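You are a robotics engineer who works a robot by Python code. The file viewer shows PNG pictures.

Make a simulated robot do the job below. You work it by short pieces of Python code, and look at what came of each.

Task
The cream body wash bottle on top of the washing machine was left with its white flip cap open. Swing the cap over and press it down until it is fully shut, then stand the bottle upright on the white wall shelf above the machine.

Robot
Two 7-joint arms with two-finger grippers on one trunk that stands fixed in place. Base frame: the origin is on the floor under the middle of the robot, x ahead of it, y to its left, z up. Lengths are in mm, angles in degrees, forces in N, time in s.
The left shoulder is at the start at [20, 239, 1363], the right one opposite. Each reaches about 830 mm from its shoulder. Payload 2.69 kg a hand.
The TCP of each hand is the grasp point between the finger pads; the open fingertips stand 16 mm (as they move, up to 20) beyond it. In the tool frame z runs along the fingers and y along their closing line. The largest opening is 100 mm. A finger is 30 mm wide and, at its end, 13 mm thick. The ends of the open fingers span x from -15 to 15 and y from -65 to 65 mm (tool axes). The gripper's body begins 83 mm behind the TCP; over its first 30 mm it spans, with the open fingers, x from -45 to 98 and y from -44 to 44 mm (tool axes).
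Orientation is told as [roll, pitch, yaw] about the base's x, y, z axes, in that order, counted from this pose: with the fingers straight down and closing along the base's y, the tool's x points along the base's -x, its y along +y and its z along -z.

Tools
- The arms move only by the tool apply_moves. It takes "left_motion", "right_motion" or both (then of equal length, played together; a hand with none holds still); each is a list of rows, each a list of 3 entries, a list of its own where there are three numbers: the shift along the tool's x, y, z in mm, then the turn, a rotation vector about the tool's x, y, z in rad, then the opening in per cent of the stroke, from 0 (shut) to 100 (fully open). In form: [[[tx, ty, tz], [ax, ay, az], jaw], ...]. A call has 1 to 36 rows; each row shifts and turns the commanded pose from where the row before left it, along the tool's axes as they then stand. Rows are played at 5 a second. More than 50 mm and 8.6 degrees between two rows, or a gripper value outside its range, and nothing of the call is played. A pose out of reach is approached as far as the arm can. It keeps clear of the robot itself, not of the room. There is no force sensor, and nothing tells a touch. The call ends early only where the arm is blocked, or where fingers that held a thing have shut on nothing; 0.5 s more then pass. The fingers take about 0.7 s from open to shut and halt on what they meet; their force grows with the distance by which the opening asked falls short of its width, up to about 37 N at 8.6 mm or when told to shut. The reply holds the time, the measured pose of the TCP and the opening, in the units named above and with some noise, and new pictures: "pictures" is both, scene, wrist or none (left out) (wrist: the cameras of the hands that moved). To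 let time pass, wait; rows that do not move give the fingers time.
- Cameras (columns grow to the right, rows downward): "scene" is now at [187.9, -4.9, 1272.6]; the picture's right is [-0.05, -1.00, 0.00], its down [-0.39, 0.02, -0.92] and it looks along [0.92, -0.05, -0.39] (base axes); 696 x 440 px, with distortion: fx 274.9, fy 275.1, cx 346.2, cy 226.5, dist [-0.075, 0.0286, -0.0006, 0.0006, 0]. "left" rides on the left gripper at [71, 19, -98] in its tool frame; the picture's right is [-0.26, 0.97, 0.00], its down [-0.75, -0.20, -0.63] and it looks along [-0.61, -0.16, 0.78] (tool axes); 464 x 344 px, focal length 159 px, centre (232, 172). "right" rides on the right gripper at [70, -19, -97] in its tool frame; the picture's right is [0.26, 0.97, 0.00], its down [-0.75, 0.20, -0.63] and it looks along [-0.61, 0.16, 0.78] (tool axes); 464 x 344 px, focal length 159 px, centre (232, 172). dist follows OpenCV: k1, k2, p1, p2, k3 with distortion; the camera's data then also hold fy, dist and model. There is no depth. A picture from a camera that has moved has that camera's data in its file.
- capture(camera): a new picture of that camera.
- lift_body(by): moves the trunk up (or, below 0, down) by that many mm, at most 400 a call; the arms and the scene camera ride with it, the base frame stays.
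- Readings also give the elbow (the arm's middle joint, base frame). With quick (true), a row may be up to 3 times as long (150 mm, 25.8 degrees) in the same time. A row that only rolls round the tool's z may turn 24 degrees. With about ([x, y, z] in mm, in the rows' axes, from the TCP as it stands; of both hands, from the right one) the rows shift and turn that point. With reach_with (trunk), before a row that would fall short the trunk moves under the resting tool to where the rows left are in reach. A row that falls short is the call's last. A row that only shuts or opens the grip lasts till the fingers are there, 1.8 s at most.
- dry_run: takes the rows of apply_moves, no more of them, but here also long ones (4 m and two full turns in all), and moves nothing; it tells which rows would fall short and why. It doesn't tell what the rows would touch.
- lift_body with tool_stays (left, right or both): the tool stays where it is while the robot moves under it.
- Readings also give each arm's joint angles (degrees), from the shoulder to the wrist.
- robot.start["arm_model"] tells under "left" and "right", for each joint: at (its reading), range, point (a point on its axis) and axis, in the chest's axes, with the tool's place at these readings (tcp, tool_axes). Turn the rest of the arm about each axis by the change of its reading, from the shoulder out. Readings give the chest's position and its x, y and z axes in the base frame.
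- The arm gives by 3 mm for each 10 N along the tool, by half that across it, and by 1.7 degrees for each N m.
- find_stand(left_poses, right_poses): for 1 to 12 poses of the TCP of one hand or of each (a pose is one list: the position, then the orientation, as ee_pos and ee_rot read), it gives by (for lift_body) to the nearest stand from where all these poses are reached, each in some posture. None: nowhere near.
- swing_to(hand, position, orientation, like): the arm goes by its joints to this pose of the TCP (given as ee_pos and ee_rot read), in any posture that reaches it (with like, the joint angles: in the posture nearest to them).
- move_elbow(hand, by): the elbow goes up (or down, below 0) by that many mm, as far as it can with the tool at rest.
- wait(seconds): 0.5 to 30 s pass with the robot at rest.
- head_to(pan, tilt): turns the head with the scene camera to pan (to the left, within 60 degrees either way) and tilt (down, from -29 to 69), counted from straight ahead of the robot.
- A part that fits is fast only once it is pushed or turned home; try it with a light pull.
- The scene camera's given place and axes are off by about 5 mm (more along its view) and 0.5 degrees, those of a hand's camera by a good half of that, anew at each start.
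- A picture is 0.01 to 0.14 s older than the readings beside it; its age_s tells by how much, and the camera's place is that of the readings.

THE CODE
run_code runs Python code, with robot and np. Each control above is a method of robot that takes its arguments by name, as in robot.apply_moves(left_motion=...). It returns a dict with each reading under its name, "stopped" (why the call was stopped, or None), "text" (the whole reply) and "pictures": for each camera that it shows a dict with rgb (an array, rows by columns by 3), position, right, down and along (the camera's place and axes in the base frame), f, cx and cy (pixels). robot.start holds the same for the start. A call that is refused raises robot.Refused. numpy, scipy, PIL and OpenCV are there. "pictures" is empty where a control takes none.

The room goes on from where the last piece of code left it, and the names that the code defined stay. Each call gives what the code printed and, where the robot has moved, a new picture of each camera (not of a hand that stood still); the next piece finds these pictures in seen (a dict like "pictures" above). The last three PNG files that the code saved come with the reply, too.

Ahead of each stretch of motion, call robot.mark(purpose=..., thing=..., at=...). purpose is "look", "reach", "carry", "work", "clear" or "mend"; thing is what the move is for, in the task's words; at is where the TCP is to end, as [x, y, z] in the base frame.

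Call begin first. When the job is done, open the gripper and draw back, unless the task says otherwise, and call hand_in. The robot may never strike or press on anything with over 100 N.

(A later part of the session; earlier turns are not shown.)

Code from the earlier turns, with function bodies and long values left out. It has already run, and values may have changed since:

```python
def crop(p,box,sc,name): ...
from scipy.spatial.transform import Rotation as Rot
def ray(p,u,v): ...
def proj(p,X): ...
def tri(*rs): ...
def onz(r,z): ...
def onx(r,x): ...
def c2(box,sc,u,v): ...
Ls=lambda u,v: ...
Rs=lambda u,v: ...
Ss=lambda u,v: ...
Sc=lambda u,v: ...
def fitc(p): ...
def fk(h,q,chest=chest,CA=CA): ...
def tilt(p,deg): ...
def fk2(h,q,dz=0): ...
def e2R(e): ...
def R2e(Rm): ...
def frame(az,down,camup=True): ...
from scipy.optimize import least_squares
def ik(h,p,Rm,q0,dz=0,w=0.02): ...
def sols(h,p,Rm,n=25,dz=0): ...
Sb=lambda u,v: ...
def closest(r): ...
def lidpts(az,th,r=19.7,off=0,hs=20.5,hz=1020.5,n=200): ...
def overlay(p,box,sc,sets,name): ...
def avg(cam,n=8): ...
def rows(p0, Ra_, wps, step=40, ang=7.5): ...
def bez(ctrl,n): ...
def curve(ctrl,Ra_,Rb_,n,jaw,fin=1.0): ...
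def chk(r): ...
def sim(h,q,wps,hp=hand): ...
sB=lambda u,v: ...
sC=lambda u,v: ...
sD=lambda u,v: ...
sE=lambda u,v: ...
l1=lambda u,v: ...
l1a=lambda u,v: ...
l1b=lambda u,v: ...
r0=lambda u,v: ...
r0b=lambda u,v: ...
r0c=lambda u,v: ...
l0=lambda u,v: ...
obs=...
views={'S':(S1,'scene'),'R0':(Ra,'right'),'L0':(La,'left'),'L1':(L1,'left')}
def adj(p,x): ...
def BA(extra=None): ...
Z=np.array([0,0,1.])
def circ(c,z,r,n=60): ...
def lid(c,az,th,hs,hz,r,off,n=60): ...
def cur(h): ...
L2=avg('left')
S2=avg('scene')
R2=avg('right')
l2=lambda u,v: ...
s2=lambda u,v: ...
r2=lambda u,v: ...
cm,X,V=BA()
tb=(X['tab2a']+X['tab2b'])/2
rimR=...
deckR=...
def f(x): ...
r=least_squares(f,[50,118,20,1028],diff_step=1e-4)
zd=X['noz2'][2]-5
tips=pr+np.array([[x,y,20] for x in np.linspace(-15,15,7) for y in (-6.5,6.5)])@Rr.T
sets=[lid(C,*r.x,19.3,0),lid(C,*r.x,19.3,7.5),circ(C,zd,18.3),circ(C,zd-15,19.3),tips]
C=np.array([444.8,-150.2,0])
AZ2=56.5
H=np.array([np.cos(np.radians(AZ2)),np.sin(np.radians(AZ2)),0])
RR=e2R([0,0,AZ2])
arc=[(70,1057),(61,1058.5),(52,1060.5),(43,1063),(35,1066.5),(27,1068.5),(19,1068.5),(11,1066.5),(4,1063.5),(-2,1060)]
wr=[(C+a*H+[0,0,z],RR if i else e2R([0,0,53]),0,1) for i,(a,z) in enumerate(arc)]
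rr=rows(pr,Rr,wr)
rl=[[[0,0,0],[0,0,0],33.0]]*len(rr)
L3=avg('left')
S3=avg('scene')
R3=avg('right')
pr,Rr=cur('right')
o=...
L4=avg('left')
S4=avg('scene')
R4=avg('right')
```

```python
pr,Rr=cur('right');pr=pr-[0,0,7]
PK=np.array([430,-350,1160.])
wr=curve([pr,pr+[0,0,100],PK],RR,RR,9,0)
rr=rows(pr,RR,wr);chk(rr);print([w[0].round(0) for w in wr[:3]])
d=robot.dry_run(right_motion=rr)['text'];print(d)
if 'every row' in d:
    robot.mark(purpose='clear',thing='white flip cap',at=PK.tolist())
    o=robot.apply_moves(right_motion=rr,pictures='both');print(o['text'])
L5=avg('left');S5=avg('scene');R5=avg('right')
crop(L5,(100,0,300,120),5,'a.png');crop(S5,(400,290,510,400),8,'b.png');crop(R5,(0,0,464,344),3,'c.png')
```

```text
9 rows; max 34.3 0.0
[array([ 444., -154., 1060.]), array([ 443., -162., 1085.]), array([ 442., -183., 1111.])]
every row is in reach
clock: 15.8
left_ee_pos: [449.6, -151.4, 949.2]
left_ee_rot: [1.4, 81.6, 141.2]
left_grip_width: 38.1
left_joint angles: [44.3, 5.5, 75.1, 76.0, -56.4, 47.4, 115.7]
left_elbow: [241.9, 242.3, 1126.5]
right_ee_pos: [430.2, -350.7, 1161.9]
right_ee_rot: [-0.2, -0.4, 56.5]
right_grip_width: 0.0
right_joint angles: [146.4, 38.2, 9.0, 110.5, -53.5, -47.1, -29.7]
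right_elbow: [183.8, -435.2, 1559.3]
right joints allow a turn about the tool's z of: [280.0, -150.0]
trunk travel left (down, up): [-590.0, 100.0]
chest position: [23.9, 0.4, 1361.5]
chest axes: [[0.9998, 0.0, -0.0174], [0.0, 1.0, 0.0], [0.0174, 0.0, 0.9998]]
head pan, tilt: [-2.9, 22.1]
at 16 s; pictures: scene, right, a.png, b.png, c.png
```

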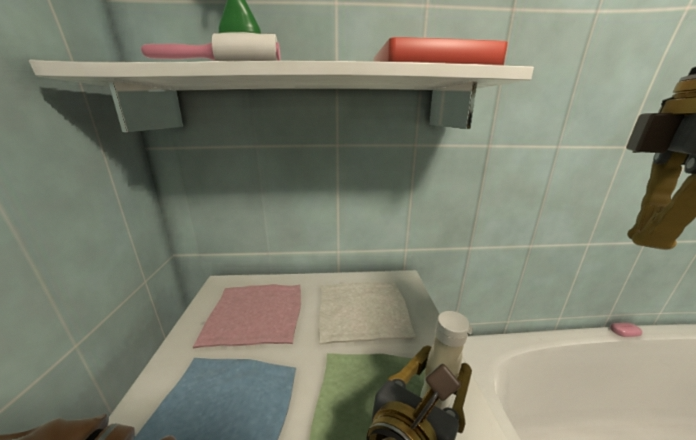

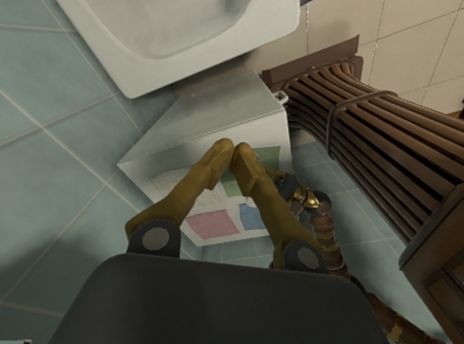

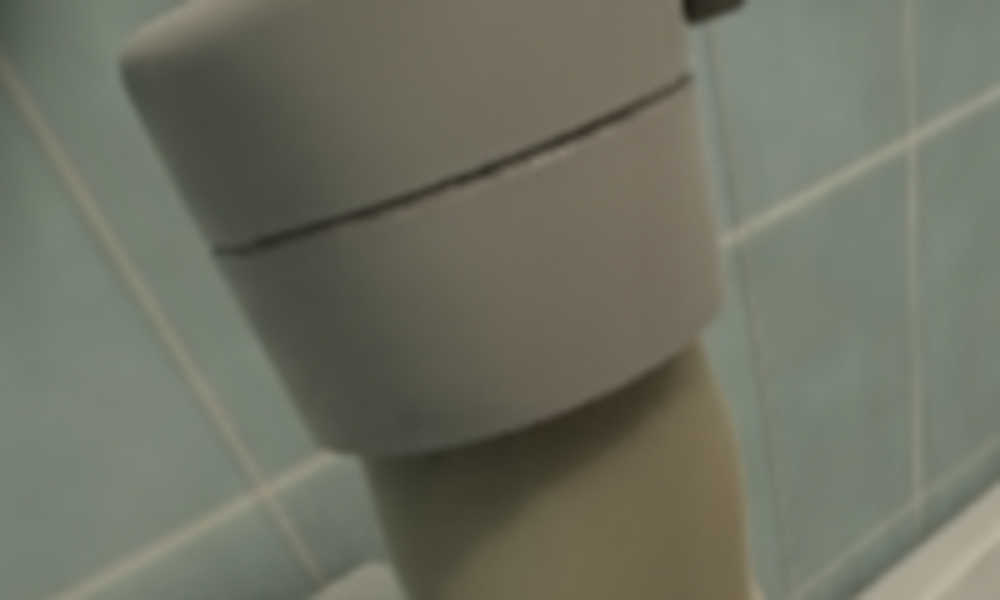

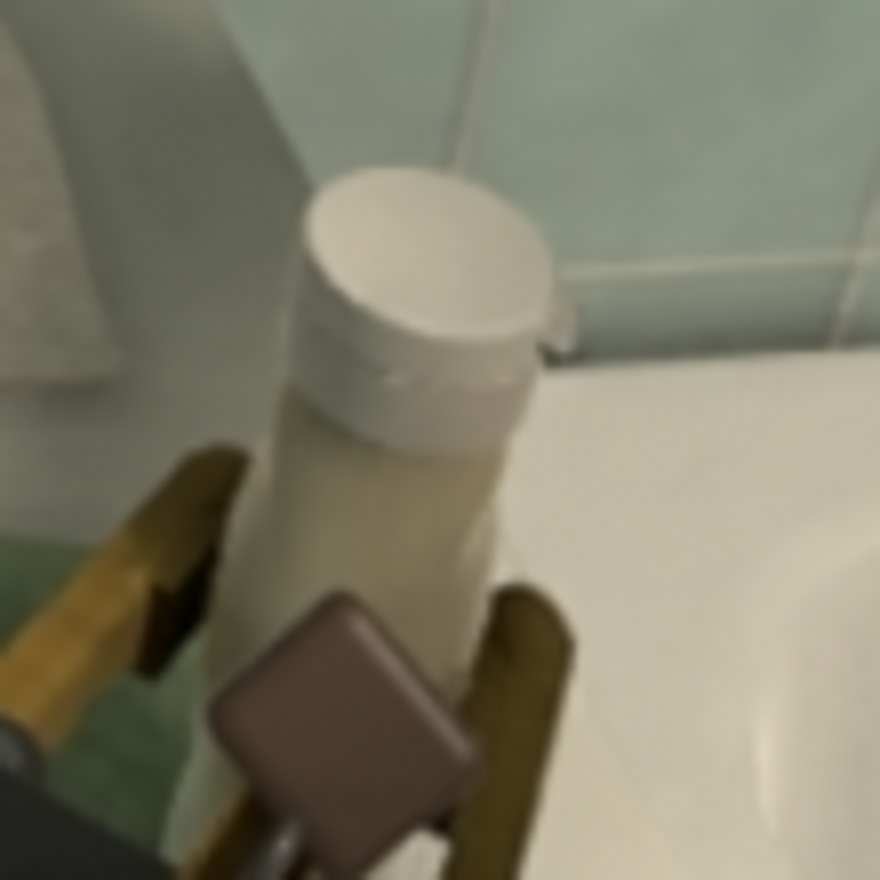

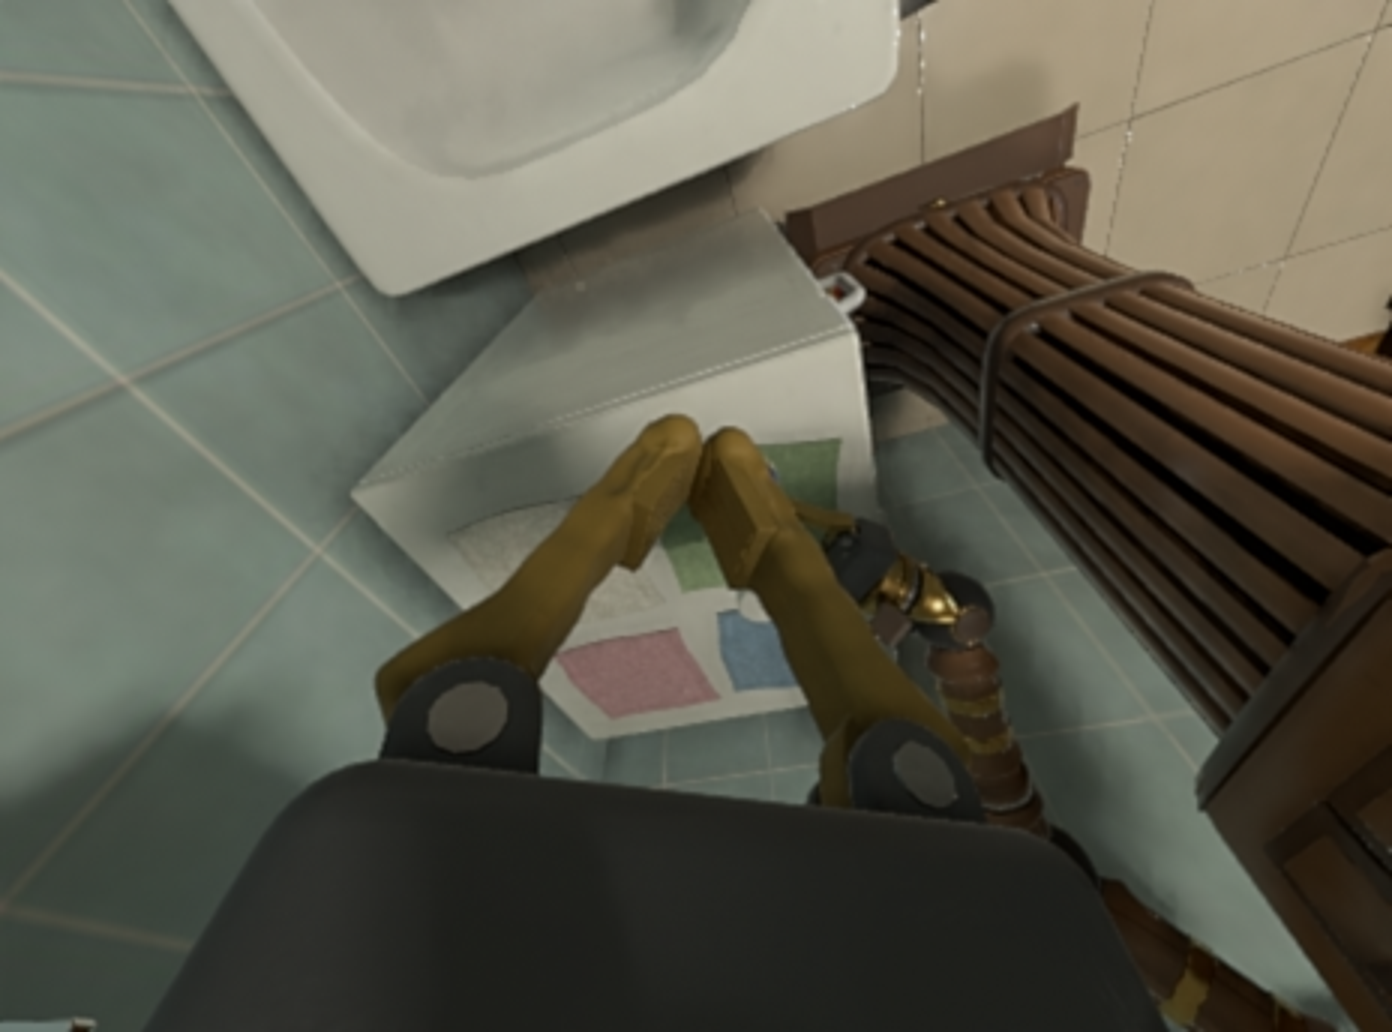

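```python
pl,Rl=cur('left');pl0,Rl0=pl.copy(),Rl.copy()
RS=Rot.from_euler('z',20,degrees=True).as_matrix()@Rl
T=np.array([735,-12,1441.]);HV=T+[0,0,30]
wl=curve([pl,pl+[0,0,200],[490,-100,1480],[540,-40,1530],HV],Rl,RS,22,33)
rl=rows(pl,Rl,wl);chk(rl)
q=np.array(o['left_joint angles'])
ok=True
for w in wl:
    q,e=ik('left',w[0],w[1],q);c=fk2('left',q)[2]
    cl=np.hypot(max(0,653-(w[0][0]+40)),max(0,w[0][2]-97-1347))
    print(w[0].round(0),q.round(0),c[3].round(0),round(e,1),'shelf clear',round(cl));ok&=cl>20 and c[3][1]<370
d=robot.dry_run(left_motion=rl)['text'];print(d,ok)
if ok and 'every row' in d:
    robot.mark(purpose='carry',thing='cream body wash bottle',at=T.tolist())
    o=robot.apply_moves(left_motion=rl,pictures='both');print(o['text'])
    L6=avg('left');S6=avg('scene')
    crop(S6,(250,0,430,100),7,'a.png');crop(L6,(0,0,464,344),3,'b.png')
```

```text
22 rows; max 36.3 1.0
[ 450. -151.  964.] [ 45.   6.  76.  79. -53.  48. 112.] [ 264.  246. 1125.] 0.0 shelf clear 163
[ 450. -151.  991.] [ 47.   8.  77.  85. -48.  51. 107.] [ 273.  253. 1134.] 0.0 shelf clear 163
[ 452. -149. 1027.] [ 50.   9.  78.  92. -42.  54. 101.] [ 285.  261. 1147.] 0.0 shelf clear 161
[ 453. -147. 1063.] [ 53.  10.  79.  98. -36.  57.  96.] [ 296.  267. 1161.] 0.0 shelf clear 160
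[ 456. -143. 1100.] [ 57.  11.  81. 104. -30.  61.  92.] [ 307.  271. 1176.] 0.0 shelf clear 157
[ 459. -140. 1135.] [ 60.  11.  83. 108. -25.  64.  88.] [ 317.  274. 1192.] 0.0 shelf clear 154
[ 463. -135. 1171.] [ 63.  12.  86. 112. -19.  67.  85.] [ 327.  276. 1209.] 0.0 shelf clear 150
[ 468. -130. 1207.] [ 67.  12.  88. 115. -14.  70.  83.] [ 336.  277. 1228.] 0.0 shelf clear 145
[ 473. -125. 1243.] [ 70.  12.  92. 117.  -9.  73.  81.] [ 344.  278. 1248.] 0.0 shelf clear 140
[ 479. -118. 1278.] [ 74.  12.  95. 119.  -3.  75.  78.] [ 351.  280. 1268.] 0.0 shelf clear 134
[ 487. -111. 1313.] [ 77.  13.  98. 119.   2.  76.  77.] [ 356.  282. 1290.] 0.0 shelf clear 126
[ 496. -103. 1347.] [ 81.  13. 102. 119.   8.  77.  75.] [ 360.  285. 1311.] 0.0 shelf clear 117
[ 507.  -94. 1380.] [ 84.  14. 105. 117.  13.  77.  73.] [ 362.  288. 1332.] 0.0 shelf clear 106
[ 521.  -84. 1412.] [ 88.  15. 108. 115.  18.  77.  70.] [ 363.  293. 1352.] 0.0 shelf clear 92
[ 539.  -73. 1442.] [ 90.  15. 111. 111.  22.  75.  67.] [ 362.  298. 1369.] 0.0 shelf clear 74
[ 562.  -60. 1466.] [ 93.  16. 113. 106.  25.  72.  64.] [ 360.  302. 1382.] 0.0 shelf clear 55
[ 592.  -47. 1483.] [ 94.  17. 114. 100.  28.  68.  61.] [ 359.  305. 1391.] 0.0 shelf clear 44
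[ 625.  -36. 1489.] [ 95.  16. 114.  94.  29.  64.  58.] [ 359.  304. 1394.] 0.0 shelf clear 45
[ 660.  -26. 1488.] [ 95.  15. 113.  86.  30.  58.  55.] [ 360.  299. 1394.] 0.0 shelf clear 44
[ 695.  -19. 1482.] [ 94.  14. 113.  78.  30.  53.  52.] [ 362.  289. 1393.] 0.0 shelf clear 38
[ 721.  -14. 1475.] [ 94.  12. 112.  71.  31.  49.  50.] [ 364.  278. 1392.] 0.0 shelf clear 31
[ 735.  -12. 1471.] [ 94.  10. 112.  67.  31.  46.  48.] [ 364.  270. 1392.] 0.0 shelf clear 27
every row is in reach True
clock: 20.8
left_ee_pos: [731.0, -10.9, 1472.1]
left_ee_rot: [2.1, 81.8, 161.7]
left_grip_width: 38.1
left_joint angles: [95.6, 11.8, 109.4, 68.5, 31.6, 46.1, 51.1]
left_elbow: [338.7, 276.7, 1406.1]
right_ee_pos: [430.2, -350.6, 1161.7]
right_ee_rot: [-0.3, -0.3, 56.5]
right_grip_width: 0.0
right_joint angles: [146.3, 38.1, 8.9, 110.6, -53.7, -46.8, -29.5]
right_elbow: [186.9, -432.6, 1559.1]
left joints allow a turn about the tool's z of: [330.0, -150.0]
trunk travel left (down, up): [-590.0, 100.0]
chest position: [23.8, -0.1, 1362.3]
chest axes: [[0.9998, 0.0, -0.0176], [0.0, 1.0, 0.0002], [0.0176, -0.0002, 0.9998]]
head pan, tilt: [-2.9, 22.1]
at 21 s; pictures: scene, left, a.png, b.png
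```

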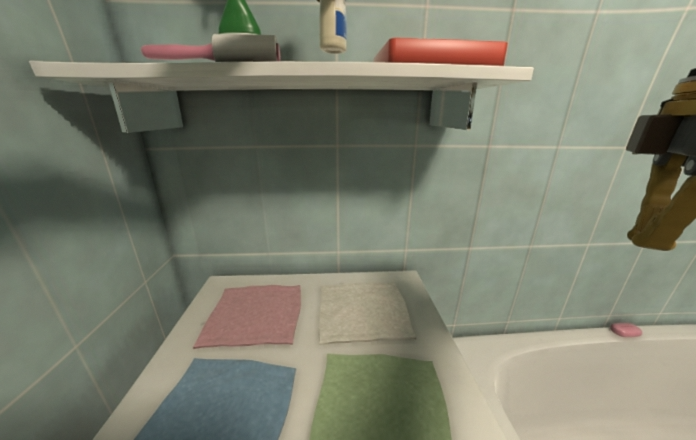

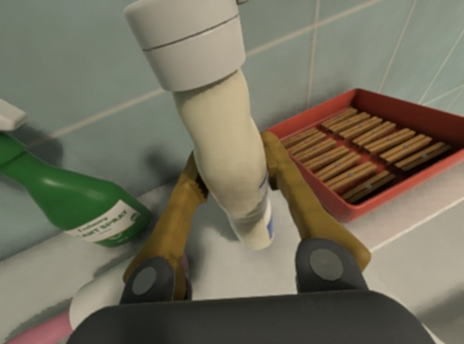

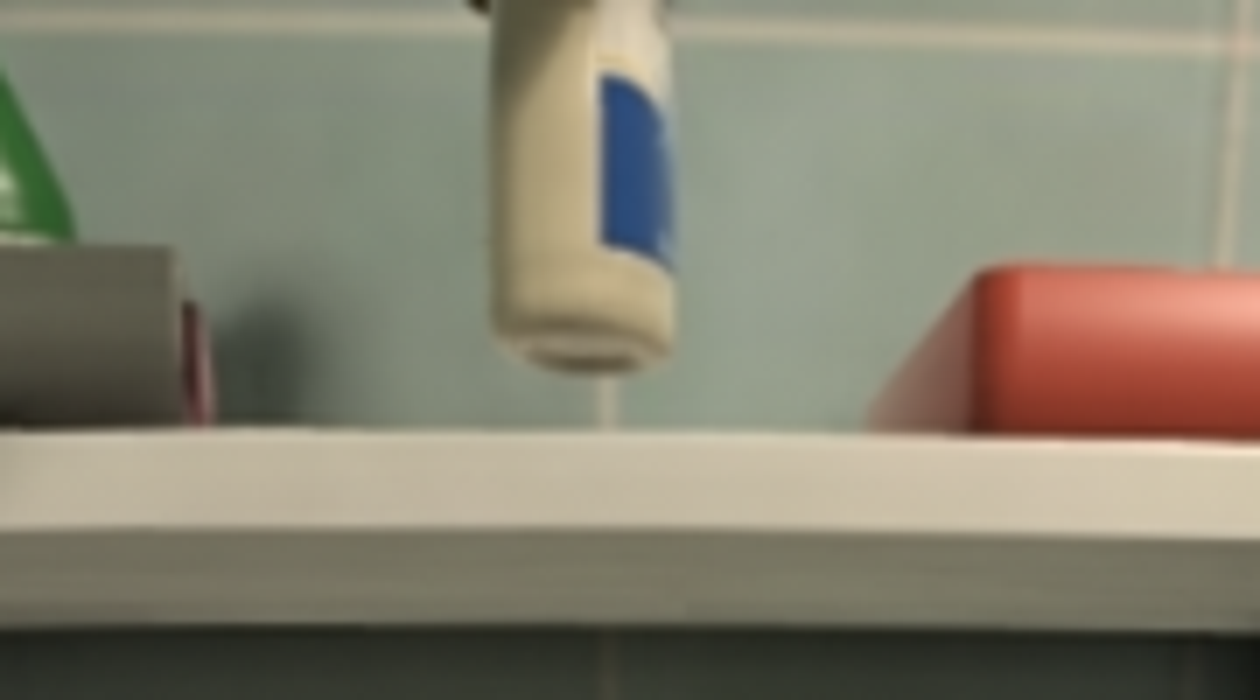

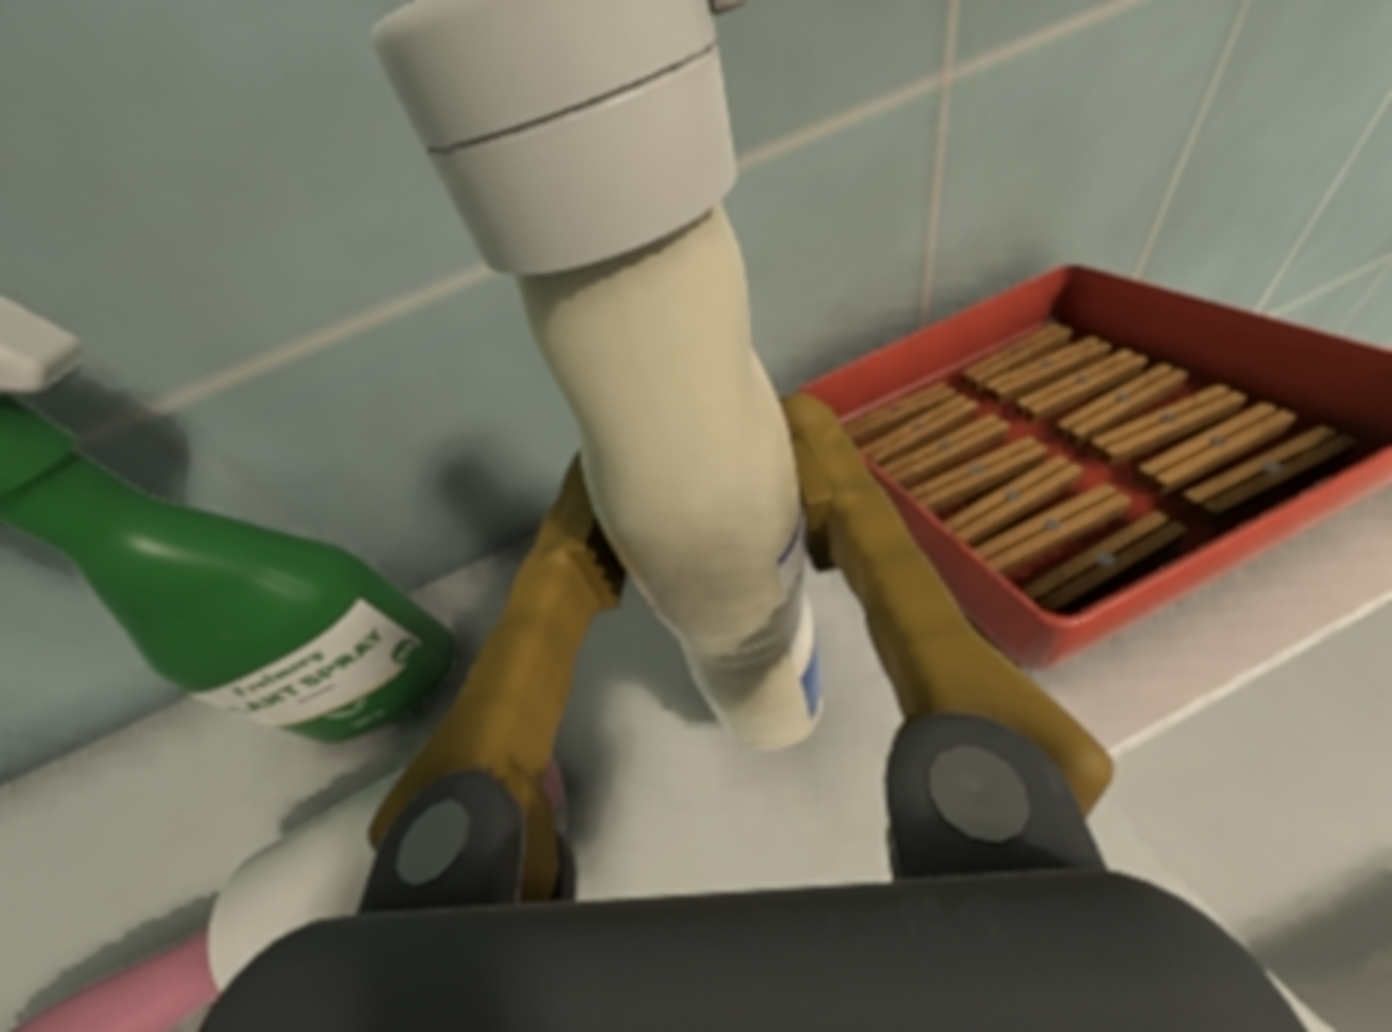

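```python
views.update({'L6':(L6,'left'),'S6':(S6,'scene')})
l6=lambda u,v:('L6',c2((0,0),3,u,v));s6=lambda u,v:('S6',c2((250,0),7,u,v))
obs['tile3']=[l6(947,77),s6(1236,48)]
obs['lab6M']=[l6(801,680),s6(602,73)]
obs['lab6B']=[l6(812,717),s6(602,245)]
cm,X,V=BA()
# shelf front top edge from the two planes
def plane(p,a,b):
    o1,d1=ray(p,*a);_,d2=ray(p,*b);n=np.cross(d1,d2);return o1,n/np.linalg.norm(n)
o1,n1=plane(V['S6'],s6(600,432)[1],s6(1200,442)[1])
for uv in [(1125,747),(1250,680),(1385,604)]:
    a,d=ray(V['L6'],*l6(*uv)[1]);print('edge',(a+d*((o1-a)@n1)/(d@n1)).round(1))
pl,Rl=cur('left')
base=onx(ray(V['S6'],*s6(585,352)[1]),pl[0]);print('base',base)
top=pl+Rl@Rl0.T@(X['noz2']-pl0);print('top',top)
# tilt from label and nozzle, now against the start
A=np.array([X['noz'],X['labelM'],X['labelB']]);B=np.array([top,X['lab6M'],X['lab6B']])
print(A[0]-A[1:].mean(0),B[0]-B[1:].mean(0),Rot.from_euler('z',-28.5,degrees=True).apply(B[0]-B[1:].mean(0)))
```

```text
scene [-2.06  0.09  1.8   0.63  0.45  0.09 -0.51]
left [-0.84 -0.84  3.26 -0.04 -0.4  -0.3  -0.51]
right [ 2.68  0.09 -8.65 -0.16 -0.13 -0.19 -0.51]
noz [ 450.5 -147.7 1032.6] [1.7 1.1 1.7] [0.1, 0.4, 0.3, 0.1]
tab [ 478.7 -115.1 1064. ] [2.5 1.2 2.5] [0.1, 0.4]
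pinkFR [795.6  81.1 857.3] [4.  1.3 3.2] [0.3, 0.2, 0.3, 0.1]
pinkNR [604.4  79.2 852.2] [2.9 1.2 3. ] [0.2, 0.1, 0.3, 0.3]
pinkNL [601.1 275.1 849.7] [3.4 2.4 4.1] [0.1, 0.1, 0.1]
pinkFL [789.8 273.2 858.3] [4.  2.3 3.2] [0.3, 0.2, 0.1]
blueFR [540.3  65.3 856.5] [2.6 1.2 3. ] [0.4, 0.3, 0.4, 0.0]
blueFL [566.2 256.4 859. ] [3.2 2.3 4.1] [0.1, 0.2, 0.2]
greenFL [569.1   9.5 857.6] [2.8 1.  3. ] [0.1, 0.1, 0.2, 0.7]
greenNR [ 347.5 -151.7  853.6] [1.8 1.8 3.3] [0.1, 0.3, 0.0]
greenNL [377.9  40.8 853.4] [2.2 2.2 6.9] [0.1, 0.1]
beigeNR [ 603.4 -169.7  852.9] [5.  2.3 4.2] [0.1, 0.1]
machFR [ 864.7 -248.3  849.2] [4.9 1.8 3.3] [0.2, 0.1, 0.5, 0.6, 0.2]
soap [  863.2 -1060.8   566.8] [5.5 7.7 6.1] [0.1, 0.5, 0.1, 1.0]
tile1 [887.3 -22.1 903.1] [6.6 1.2 3.3] [0.6, 0.2, 0.5]
tile2 [ 895.2 -220.5  900.5] [5.1 1.9 3. ] [0.1, 0.2, 0.3]
labelT [ 416.4 -140.4  961.3] [2.  1.6 2.2] [0.1, 0.1]
labelB [ 414.6 -141.6  875.8] [3.1 2.5 4.7] [0.2, 0.2]
labelM [ 417.2 -142.   904.8] [2.6 2.1 3.4] [0.1, 0.2]
shelfR [ 652.4 -325.8 1346.5] [3.  1.8 1.9] [0.3, 0.7]
shelfL [ 656.3  426.  1346.9] [2.9 2.2 2.1] [0.0, 1.1, 0.5]
redFL [ 691.1 -101.5 1386.5] [2.7 1.1 1.9] [0.1, 0.2]
noz2 [ 443.5 -150.6 1034.4] [1.5 1.2 1.8] [0.1, 0.5, 0.0]
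tab2a [ 471.7 -118.4 1066. ] [1.6 1.2 1.9] [0.2, 0.1]
tab2b [ 460.3 -111.8 1067. ] [1.5 1.2 1.8] [0.2, 0.1]
tile3 [ 900.7 -222.  1498.5] [3.5 2.2 1.7] [0.3, 0.6]
lab6M [ 699.3  -15.  1425.6] [1.9 1.  1.9] [0.2, 0.8]
lab6B [ 700.4  -15.9 1392.5] [1.9 0.9 1.9] [0.0, 0.0]
edge [ 658.3 -110.2 1347.7]
edge [ 657.3 -162.6 1347.7]
edge [ 657.  -223.2 1347.8]
base [ 731.   -12.4 1376.6]
top [ 724.76317098  -11.99552158 1557.32413236]
[ 34.60025114  -5.91490731 142.27248228] [ 24.90301589   3.43680967 148.25985828] [ 23.52510036  -8.86236504 148.25985828]
at 21 s; pictures: none, as the robot has not moved
```

```python
pl,Rl=cur('left');Wd=Rl[:,2].copy();Wd[2]=0;Wd/=np.linalg.norm(Wd)
rot=lambda a:Rot.from_rotvec(np.cross(Z,Wd)*np.radians(a)).as_matrix()@Rl
wl=[(pl+[dx,0,-dz],rot(a),33,1) for dx,dz,a in [(3,9,.8),(6,18,1.6),(7,24,2),(7,28,2),(7,31,2)]]
robot.mark(purpose='carry',thing='cream body wash bottle',at=wl[-1][0].tolist())
o=robot.apply_moves(left_motion=rows(pl,Rl,wl),pictures='both');print(o['text']);print(wl[-1][0],R2e(wl[-1][1]))
L7=avg('left');S7=avg('scene')
crop(S7,(250,0,430,100),7,'a.png');crop(L7,(0,0,464,344),3,'b.png')
```

```text
clock: 22.2
left_ee_pos: [736.0, -10.2, 1445.0]
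left_ee_rot: [1.3, 80.2, 161.0]
left_grip_width: 38.1
left_joint angles: [93.8, 11.8, 108.2, 67.8, 31.5, 44.9, 51.3]
left_elbow: [340.4, 276.3, 1392.0]
right_ee_pos: [429.7, -350.0, 1162.2]
right_ee_rot: [-0.3, -0.3, 56.5]
right_grip_width: 0.0
right_joint angles: [146.2, 38.1, 8.9, 110.6, -53.7, -46.8, -29.5]
right_elbow: [186.9, -432.6, 1559.1]
left joints allow a turn about the tool's z of: [320.0, -150.0]
trunk travel left (down, up): [-590.0, 100.0]
chest position: [22.7, 0.3, 1363.6]
chest axes: [[0.9999, 0.0, -0.0169], [0.0, 1.0, -0.0003], [0.0169, 0.0003, 0.9999]]
head pan, tilt: [-2.9, 22.1]
[ 738.   -10.9 1441.1] [  1.68191231  79.80110414 161.287227  ]
at 22 s; pictures: scene, left, a.png, b.png
```

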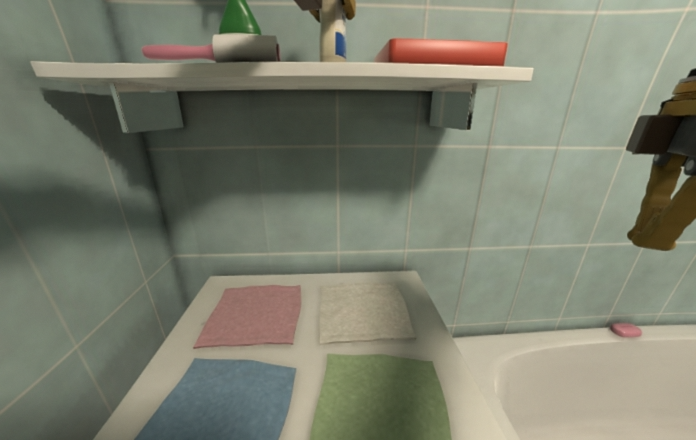

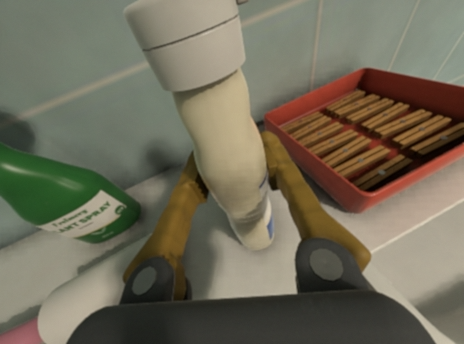

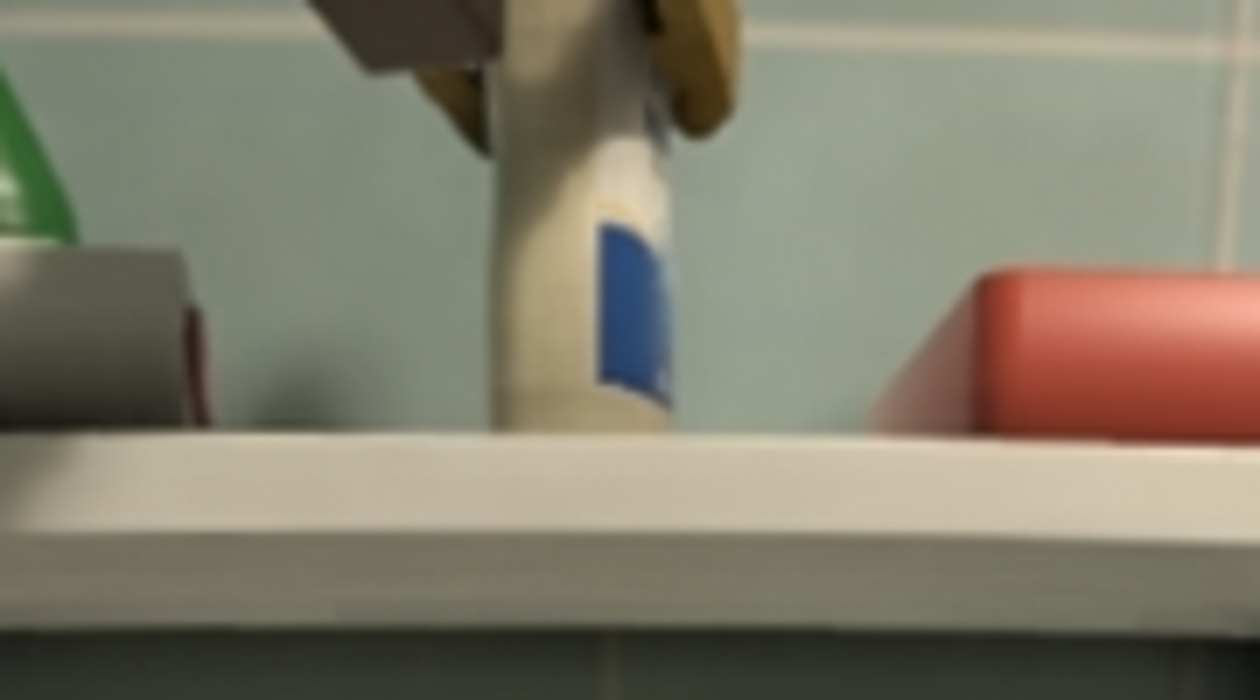

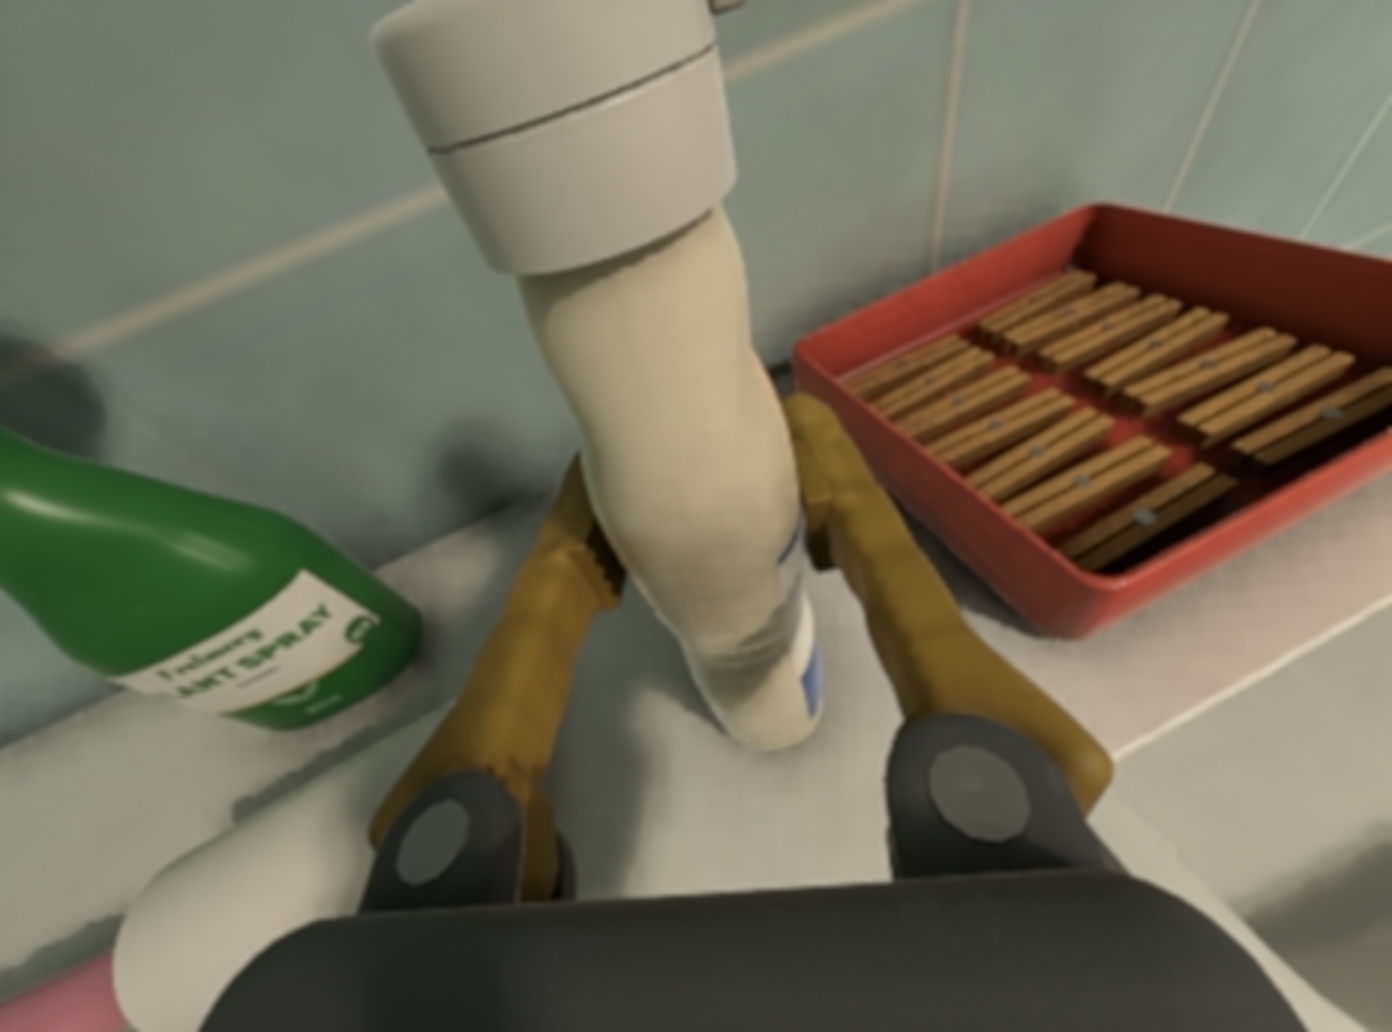

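```python
pc,Rc=wl[-1][0],wl[-1][1];zc=Rc[:,2];yc=Rc[:,1]
w2=[(pc+[0,0,2],Rc,38,1),(pc+[0,0,3],Rc,46,1),(pc+[0,0,3],Rc,62,1)]
w2+=[(pc+[0,0,3]-b*zc+sy*yc,Rc,j,1) for b,sy,j in [(4,0,80),(18,0,95),(42,0,100),(70,2,100),(98,10,100),(118,22,100),(128,32,100)]]
rl=rows(pc,Rc,w2);chk(rl)
q=np.array(o['left_joint angles'])
for w in w2: q,e=ik('left',w[0],w[1],q)
el=fk2('left',q)[2][3];print(w2[-1][0],el,yc)
d=robot.dry_run(left_motion=rl)['text'];print(d)
if el[1]<380 and 'every row' in d:
    robot.mark(purpose='clear',thing='cream body wash bottle',at=w2[-1][0].tolist())
    o=robot.apply_moves(left_motion=rl,pictures='both');print(o['text'])
    L8=avg('left');S8=avg('scene')
    crop(S8,(120,0,540,100),3.5,'a.png');crop(L8,(110,0,290,190),5,'b.png')
```

```text
10 rows; max 29.1 0.0
[ 608.80108695    3.05867856 1466.92095879] [ 349.08079333  342.13117706 1392.32758898] [-0.34804585 -0.93746311  0.005197  ]
every row is in reach
clock: 24.8
left_ee_pos: [608.8, 0.9, 1467.1]
left_ee_rot: [0.2, 79.7, 160.1]
left_grip_width: 100.1
left_joint angles: [94.3, 23.1, 111.2, 102.4, 29.6, 67.9, 62.1]
left_elbow: [324.1, 337.7, 1399.0]
right_ee_pos: [430.1, -350.5, 1161.7]
right_ee_rot: [-0.2, -0.3, 56.5]
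right_grip_width: 0.0
right_joint angles: [146.1, 38.1, 8.9, 110.6, -53.7, -46.7, -29.5]
right_elbow: [186.9, -432.6, 1559.1]
left joints allow a turn about the tool's z of: [350.0, -140.0]
trunk travel left (down, up): [-590.0, 100.0]
chest position: [24.2, -1.3, 1363.8]
chest axes: [[0.9999, 0.0, -0.0173], [0.0, 1.0, 0.0002], [0.0173, -0.0002, 0.9999]]
head pan, tilt: [-2.9, 22.1]
at 25 s; pictures: scene, left, a.png, b.png
```

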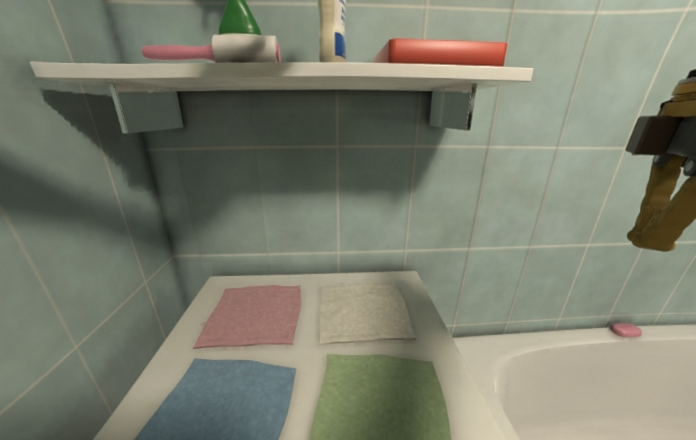

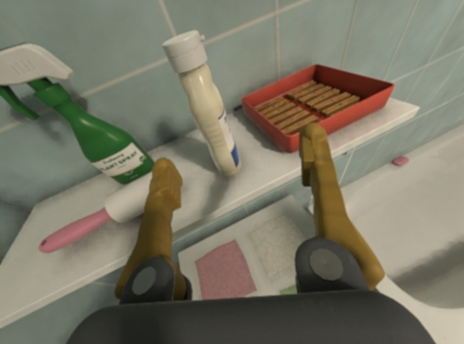

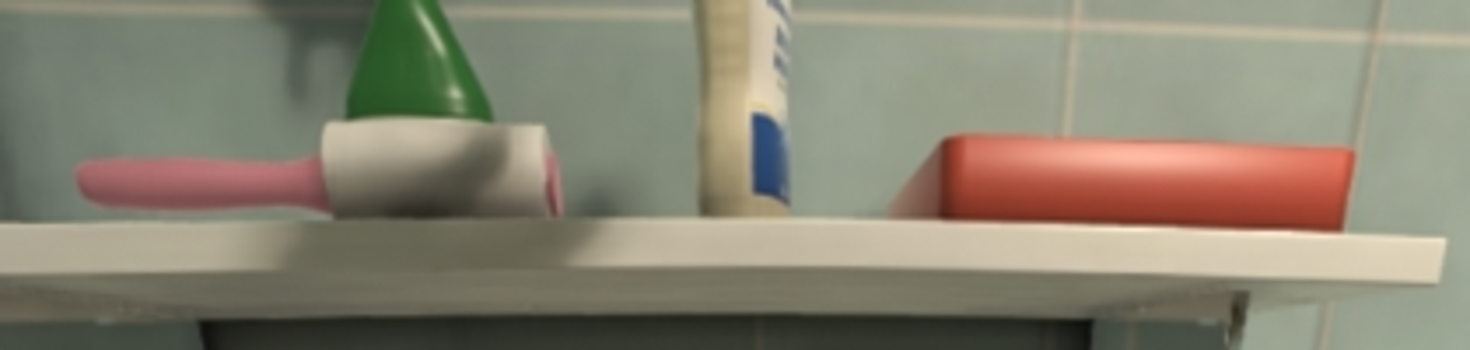

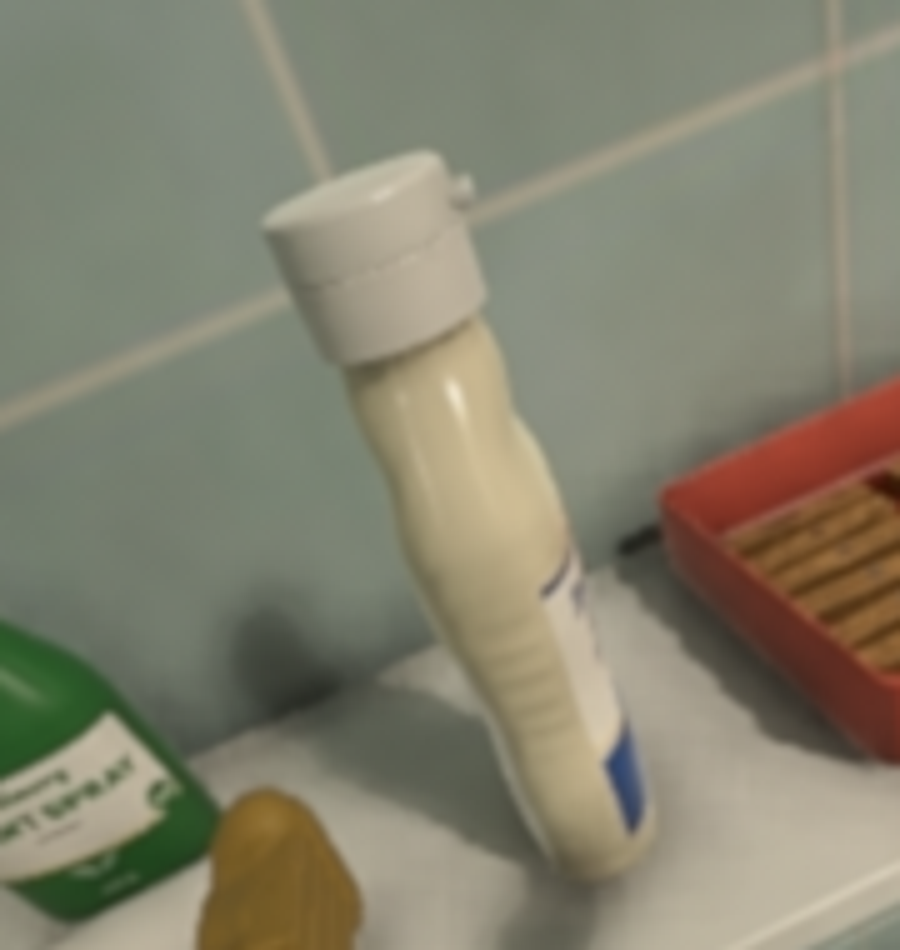

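```python
robot.mark(purpose='clear',thing='white flip cap',at=o['right_ee_pos'])
o=robot.apply_moves(right_motion=[[[0,0,0],[0,0,0],100]]);print(o['right_grip_width'],o['left_grip_width'])
crop(avg('left',4),(110,0,290,190),4,'b.png')
```

```text
99.9 100.1
at 26 s; pictures: scene, right, b.png
```

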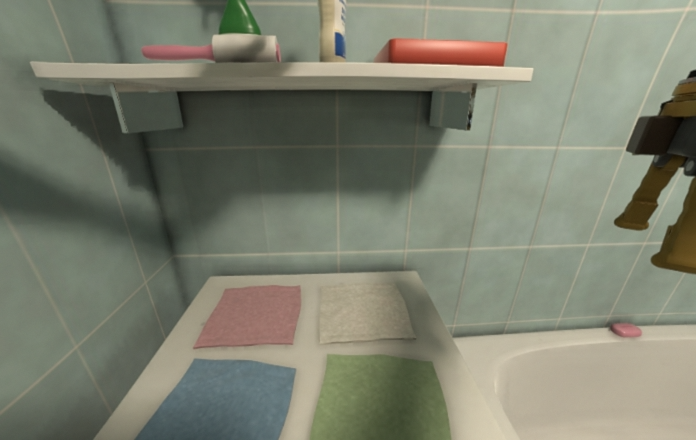

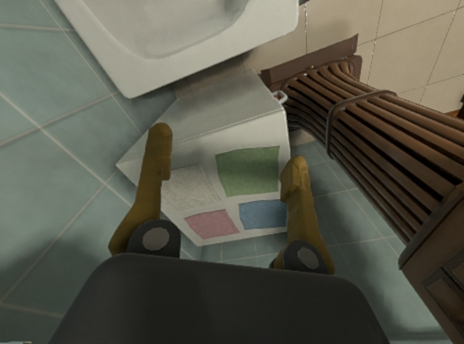

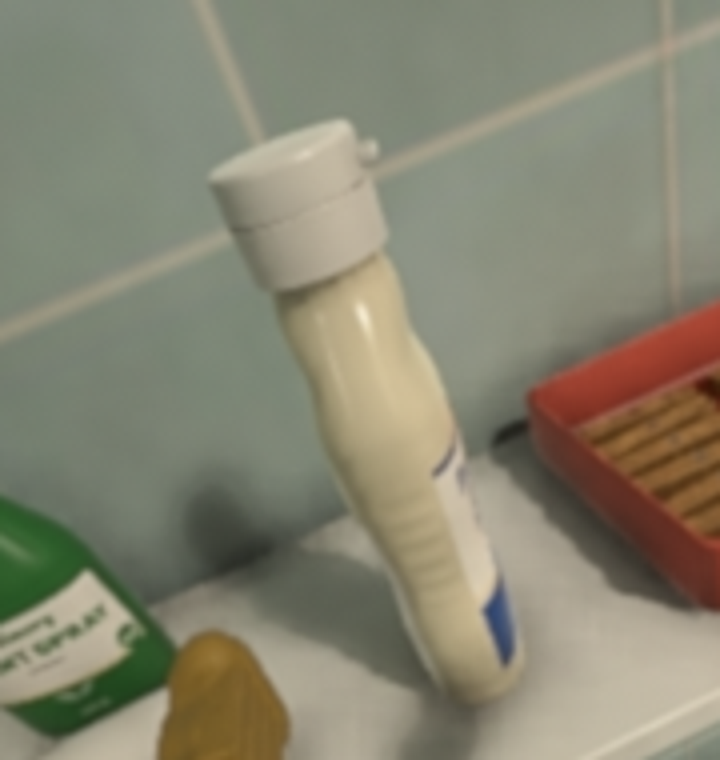

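Request:
hand_in()

```text
Handed in.
```

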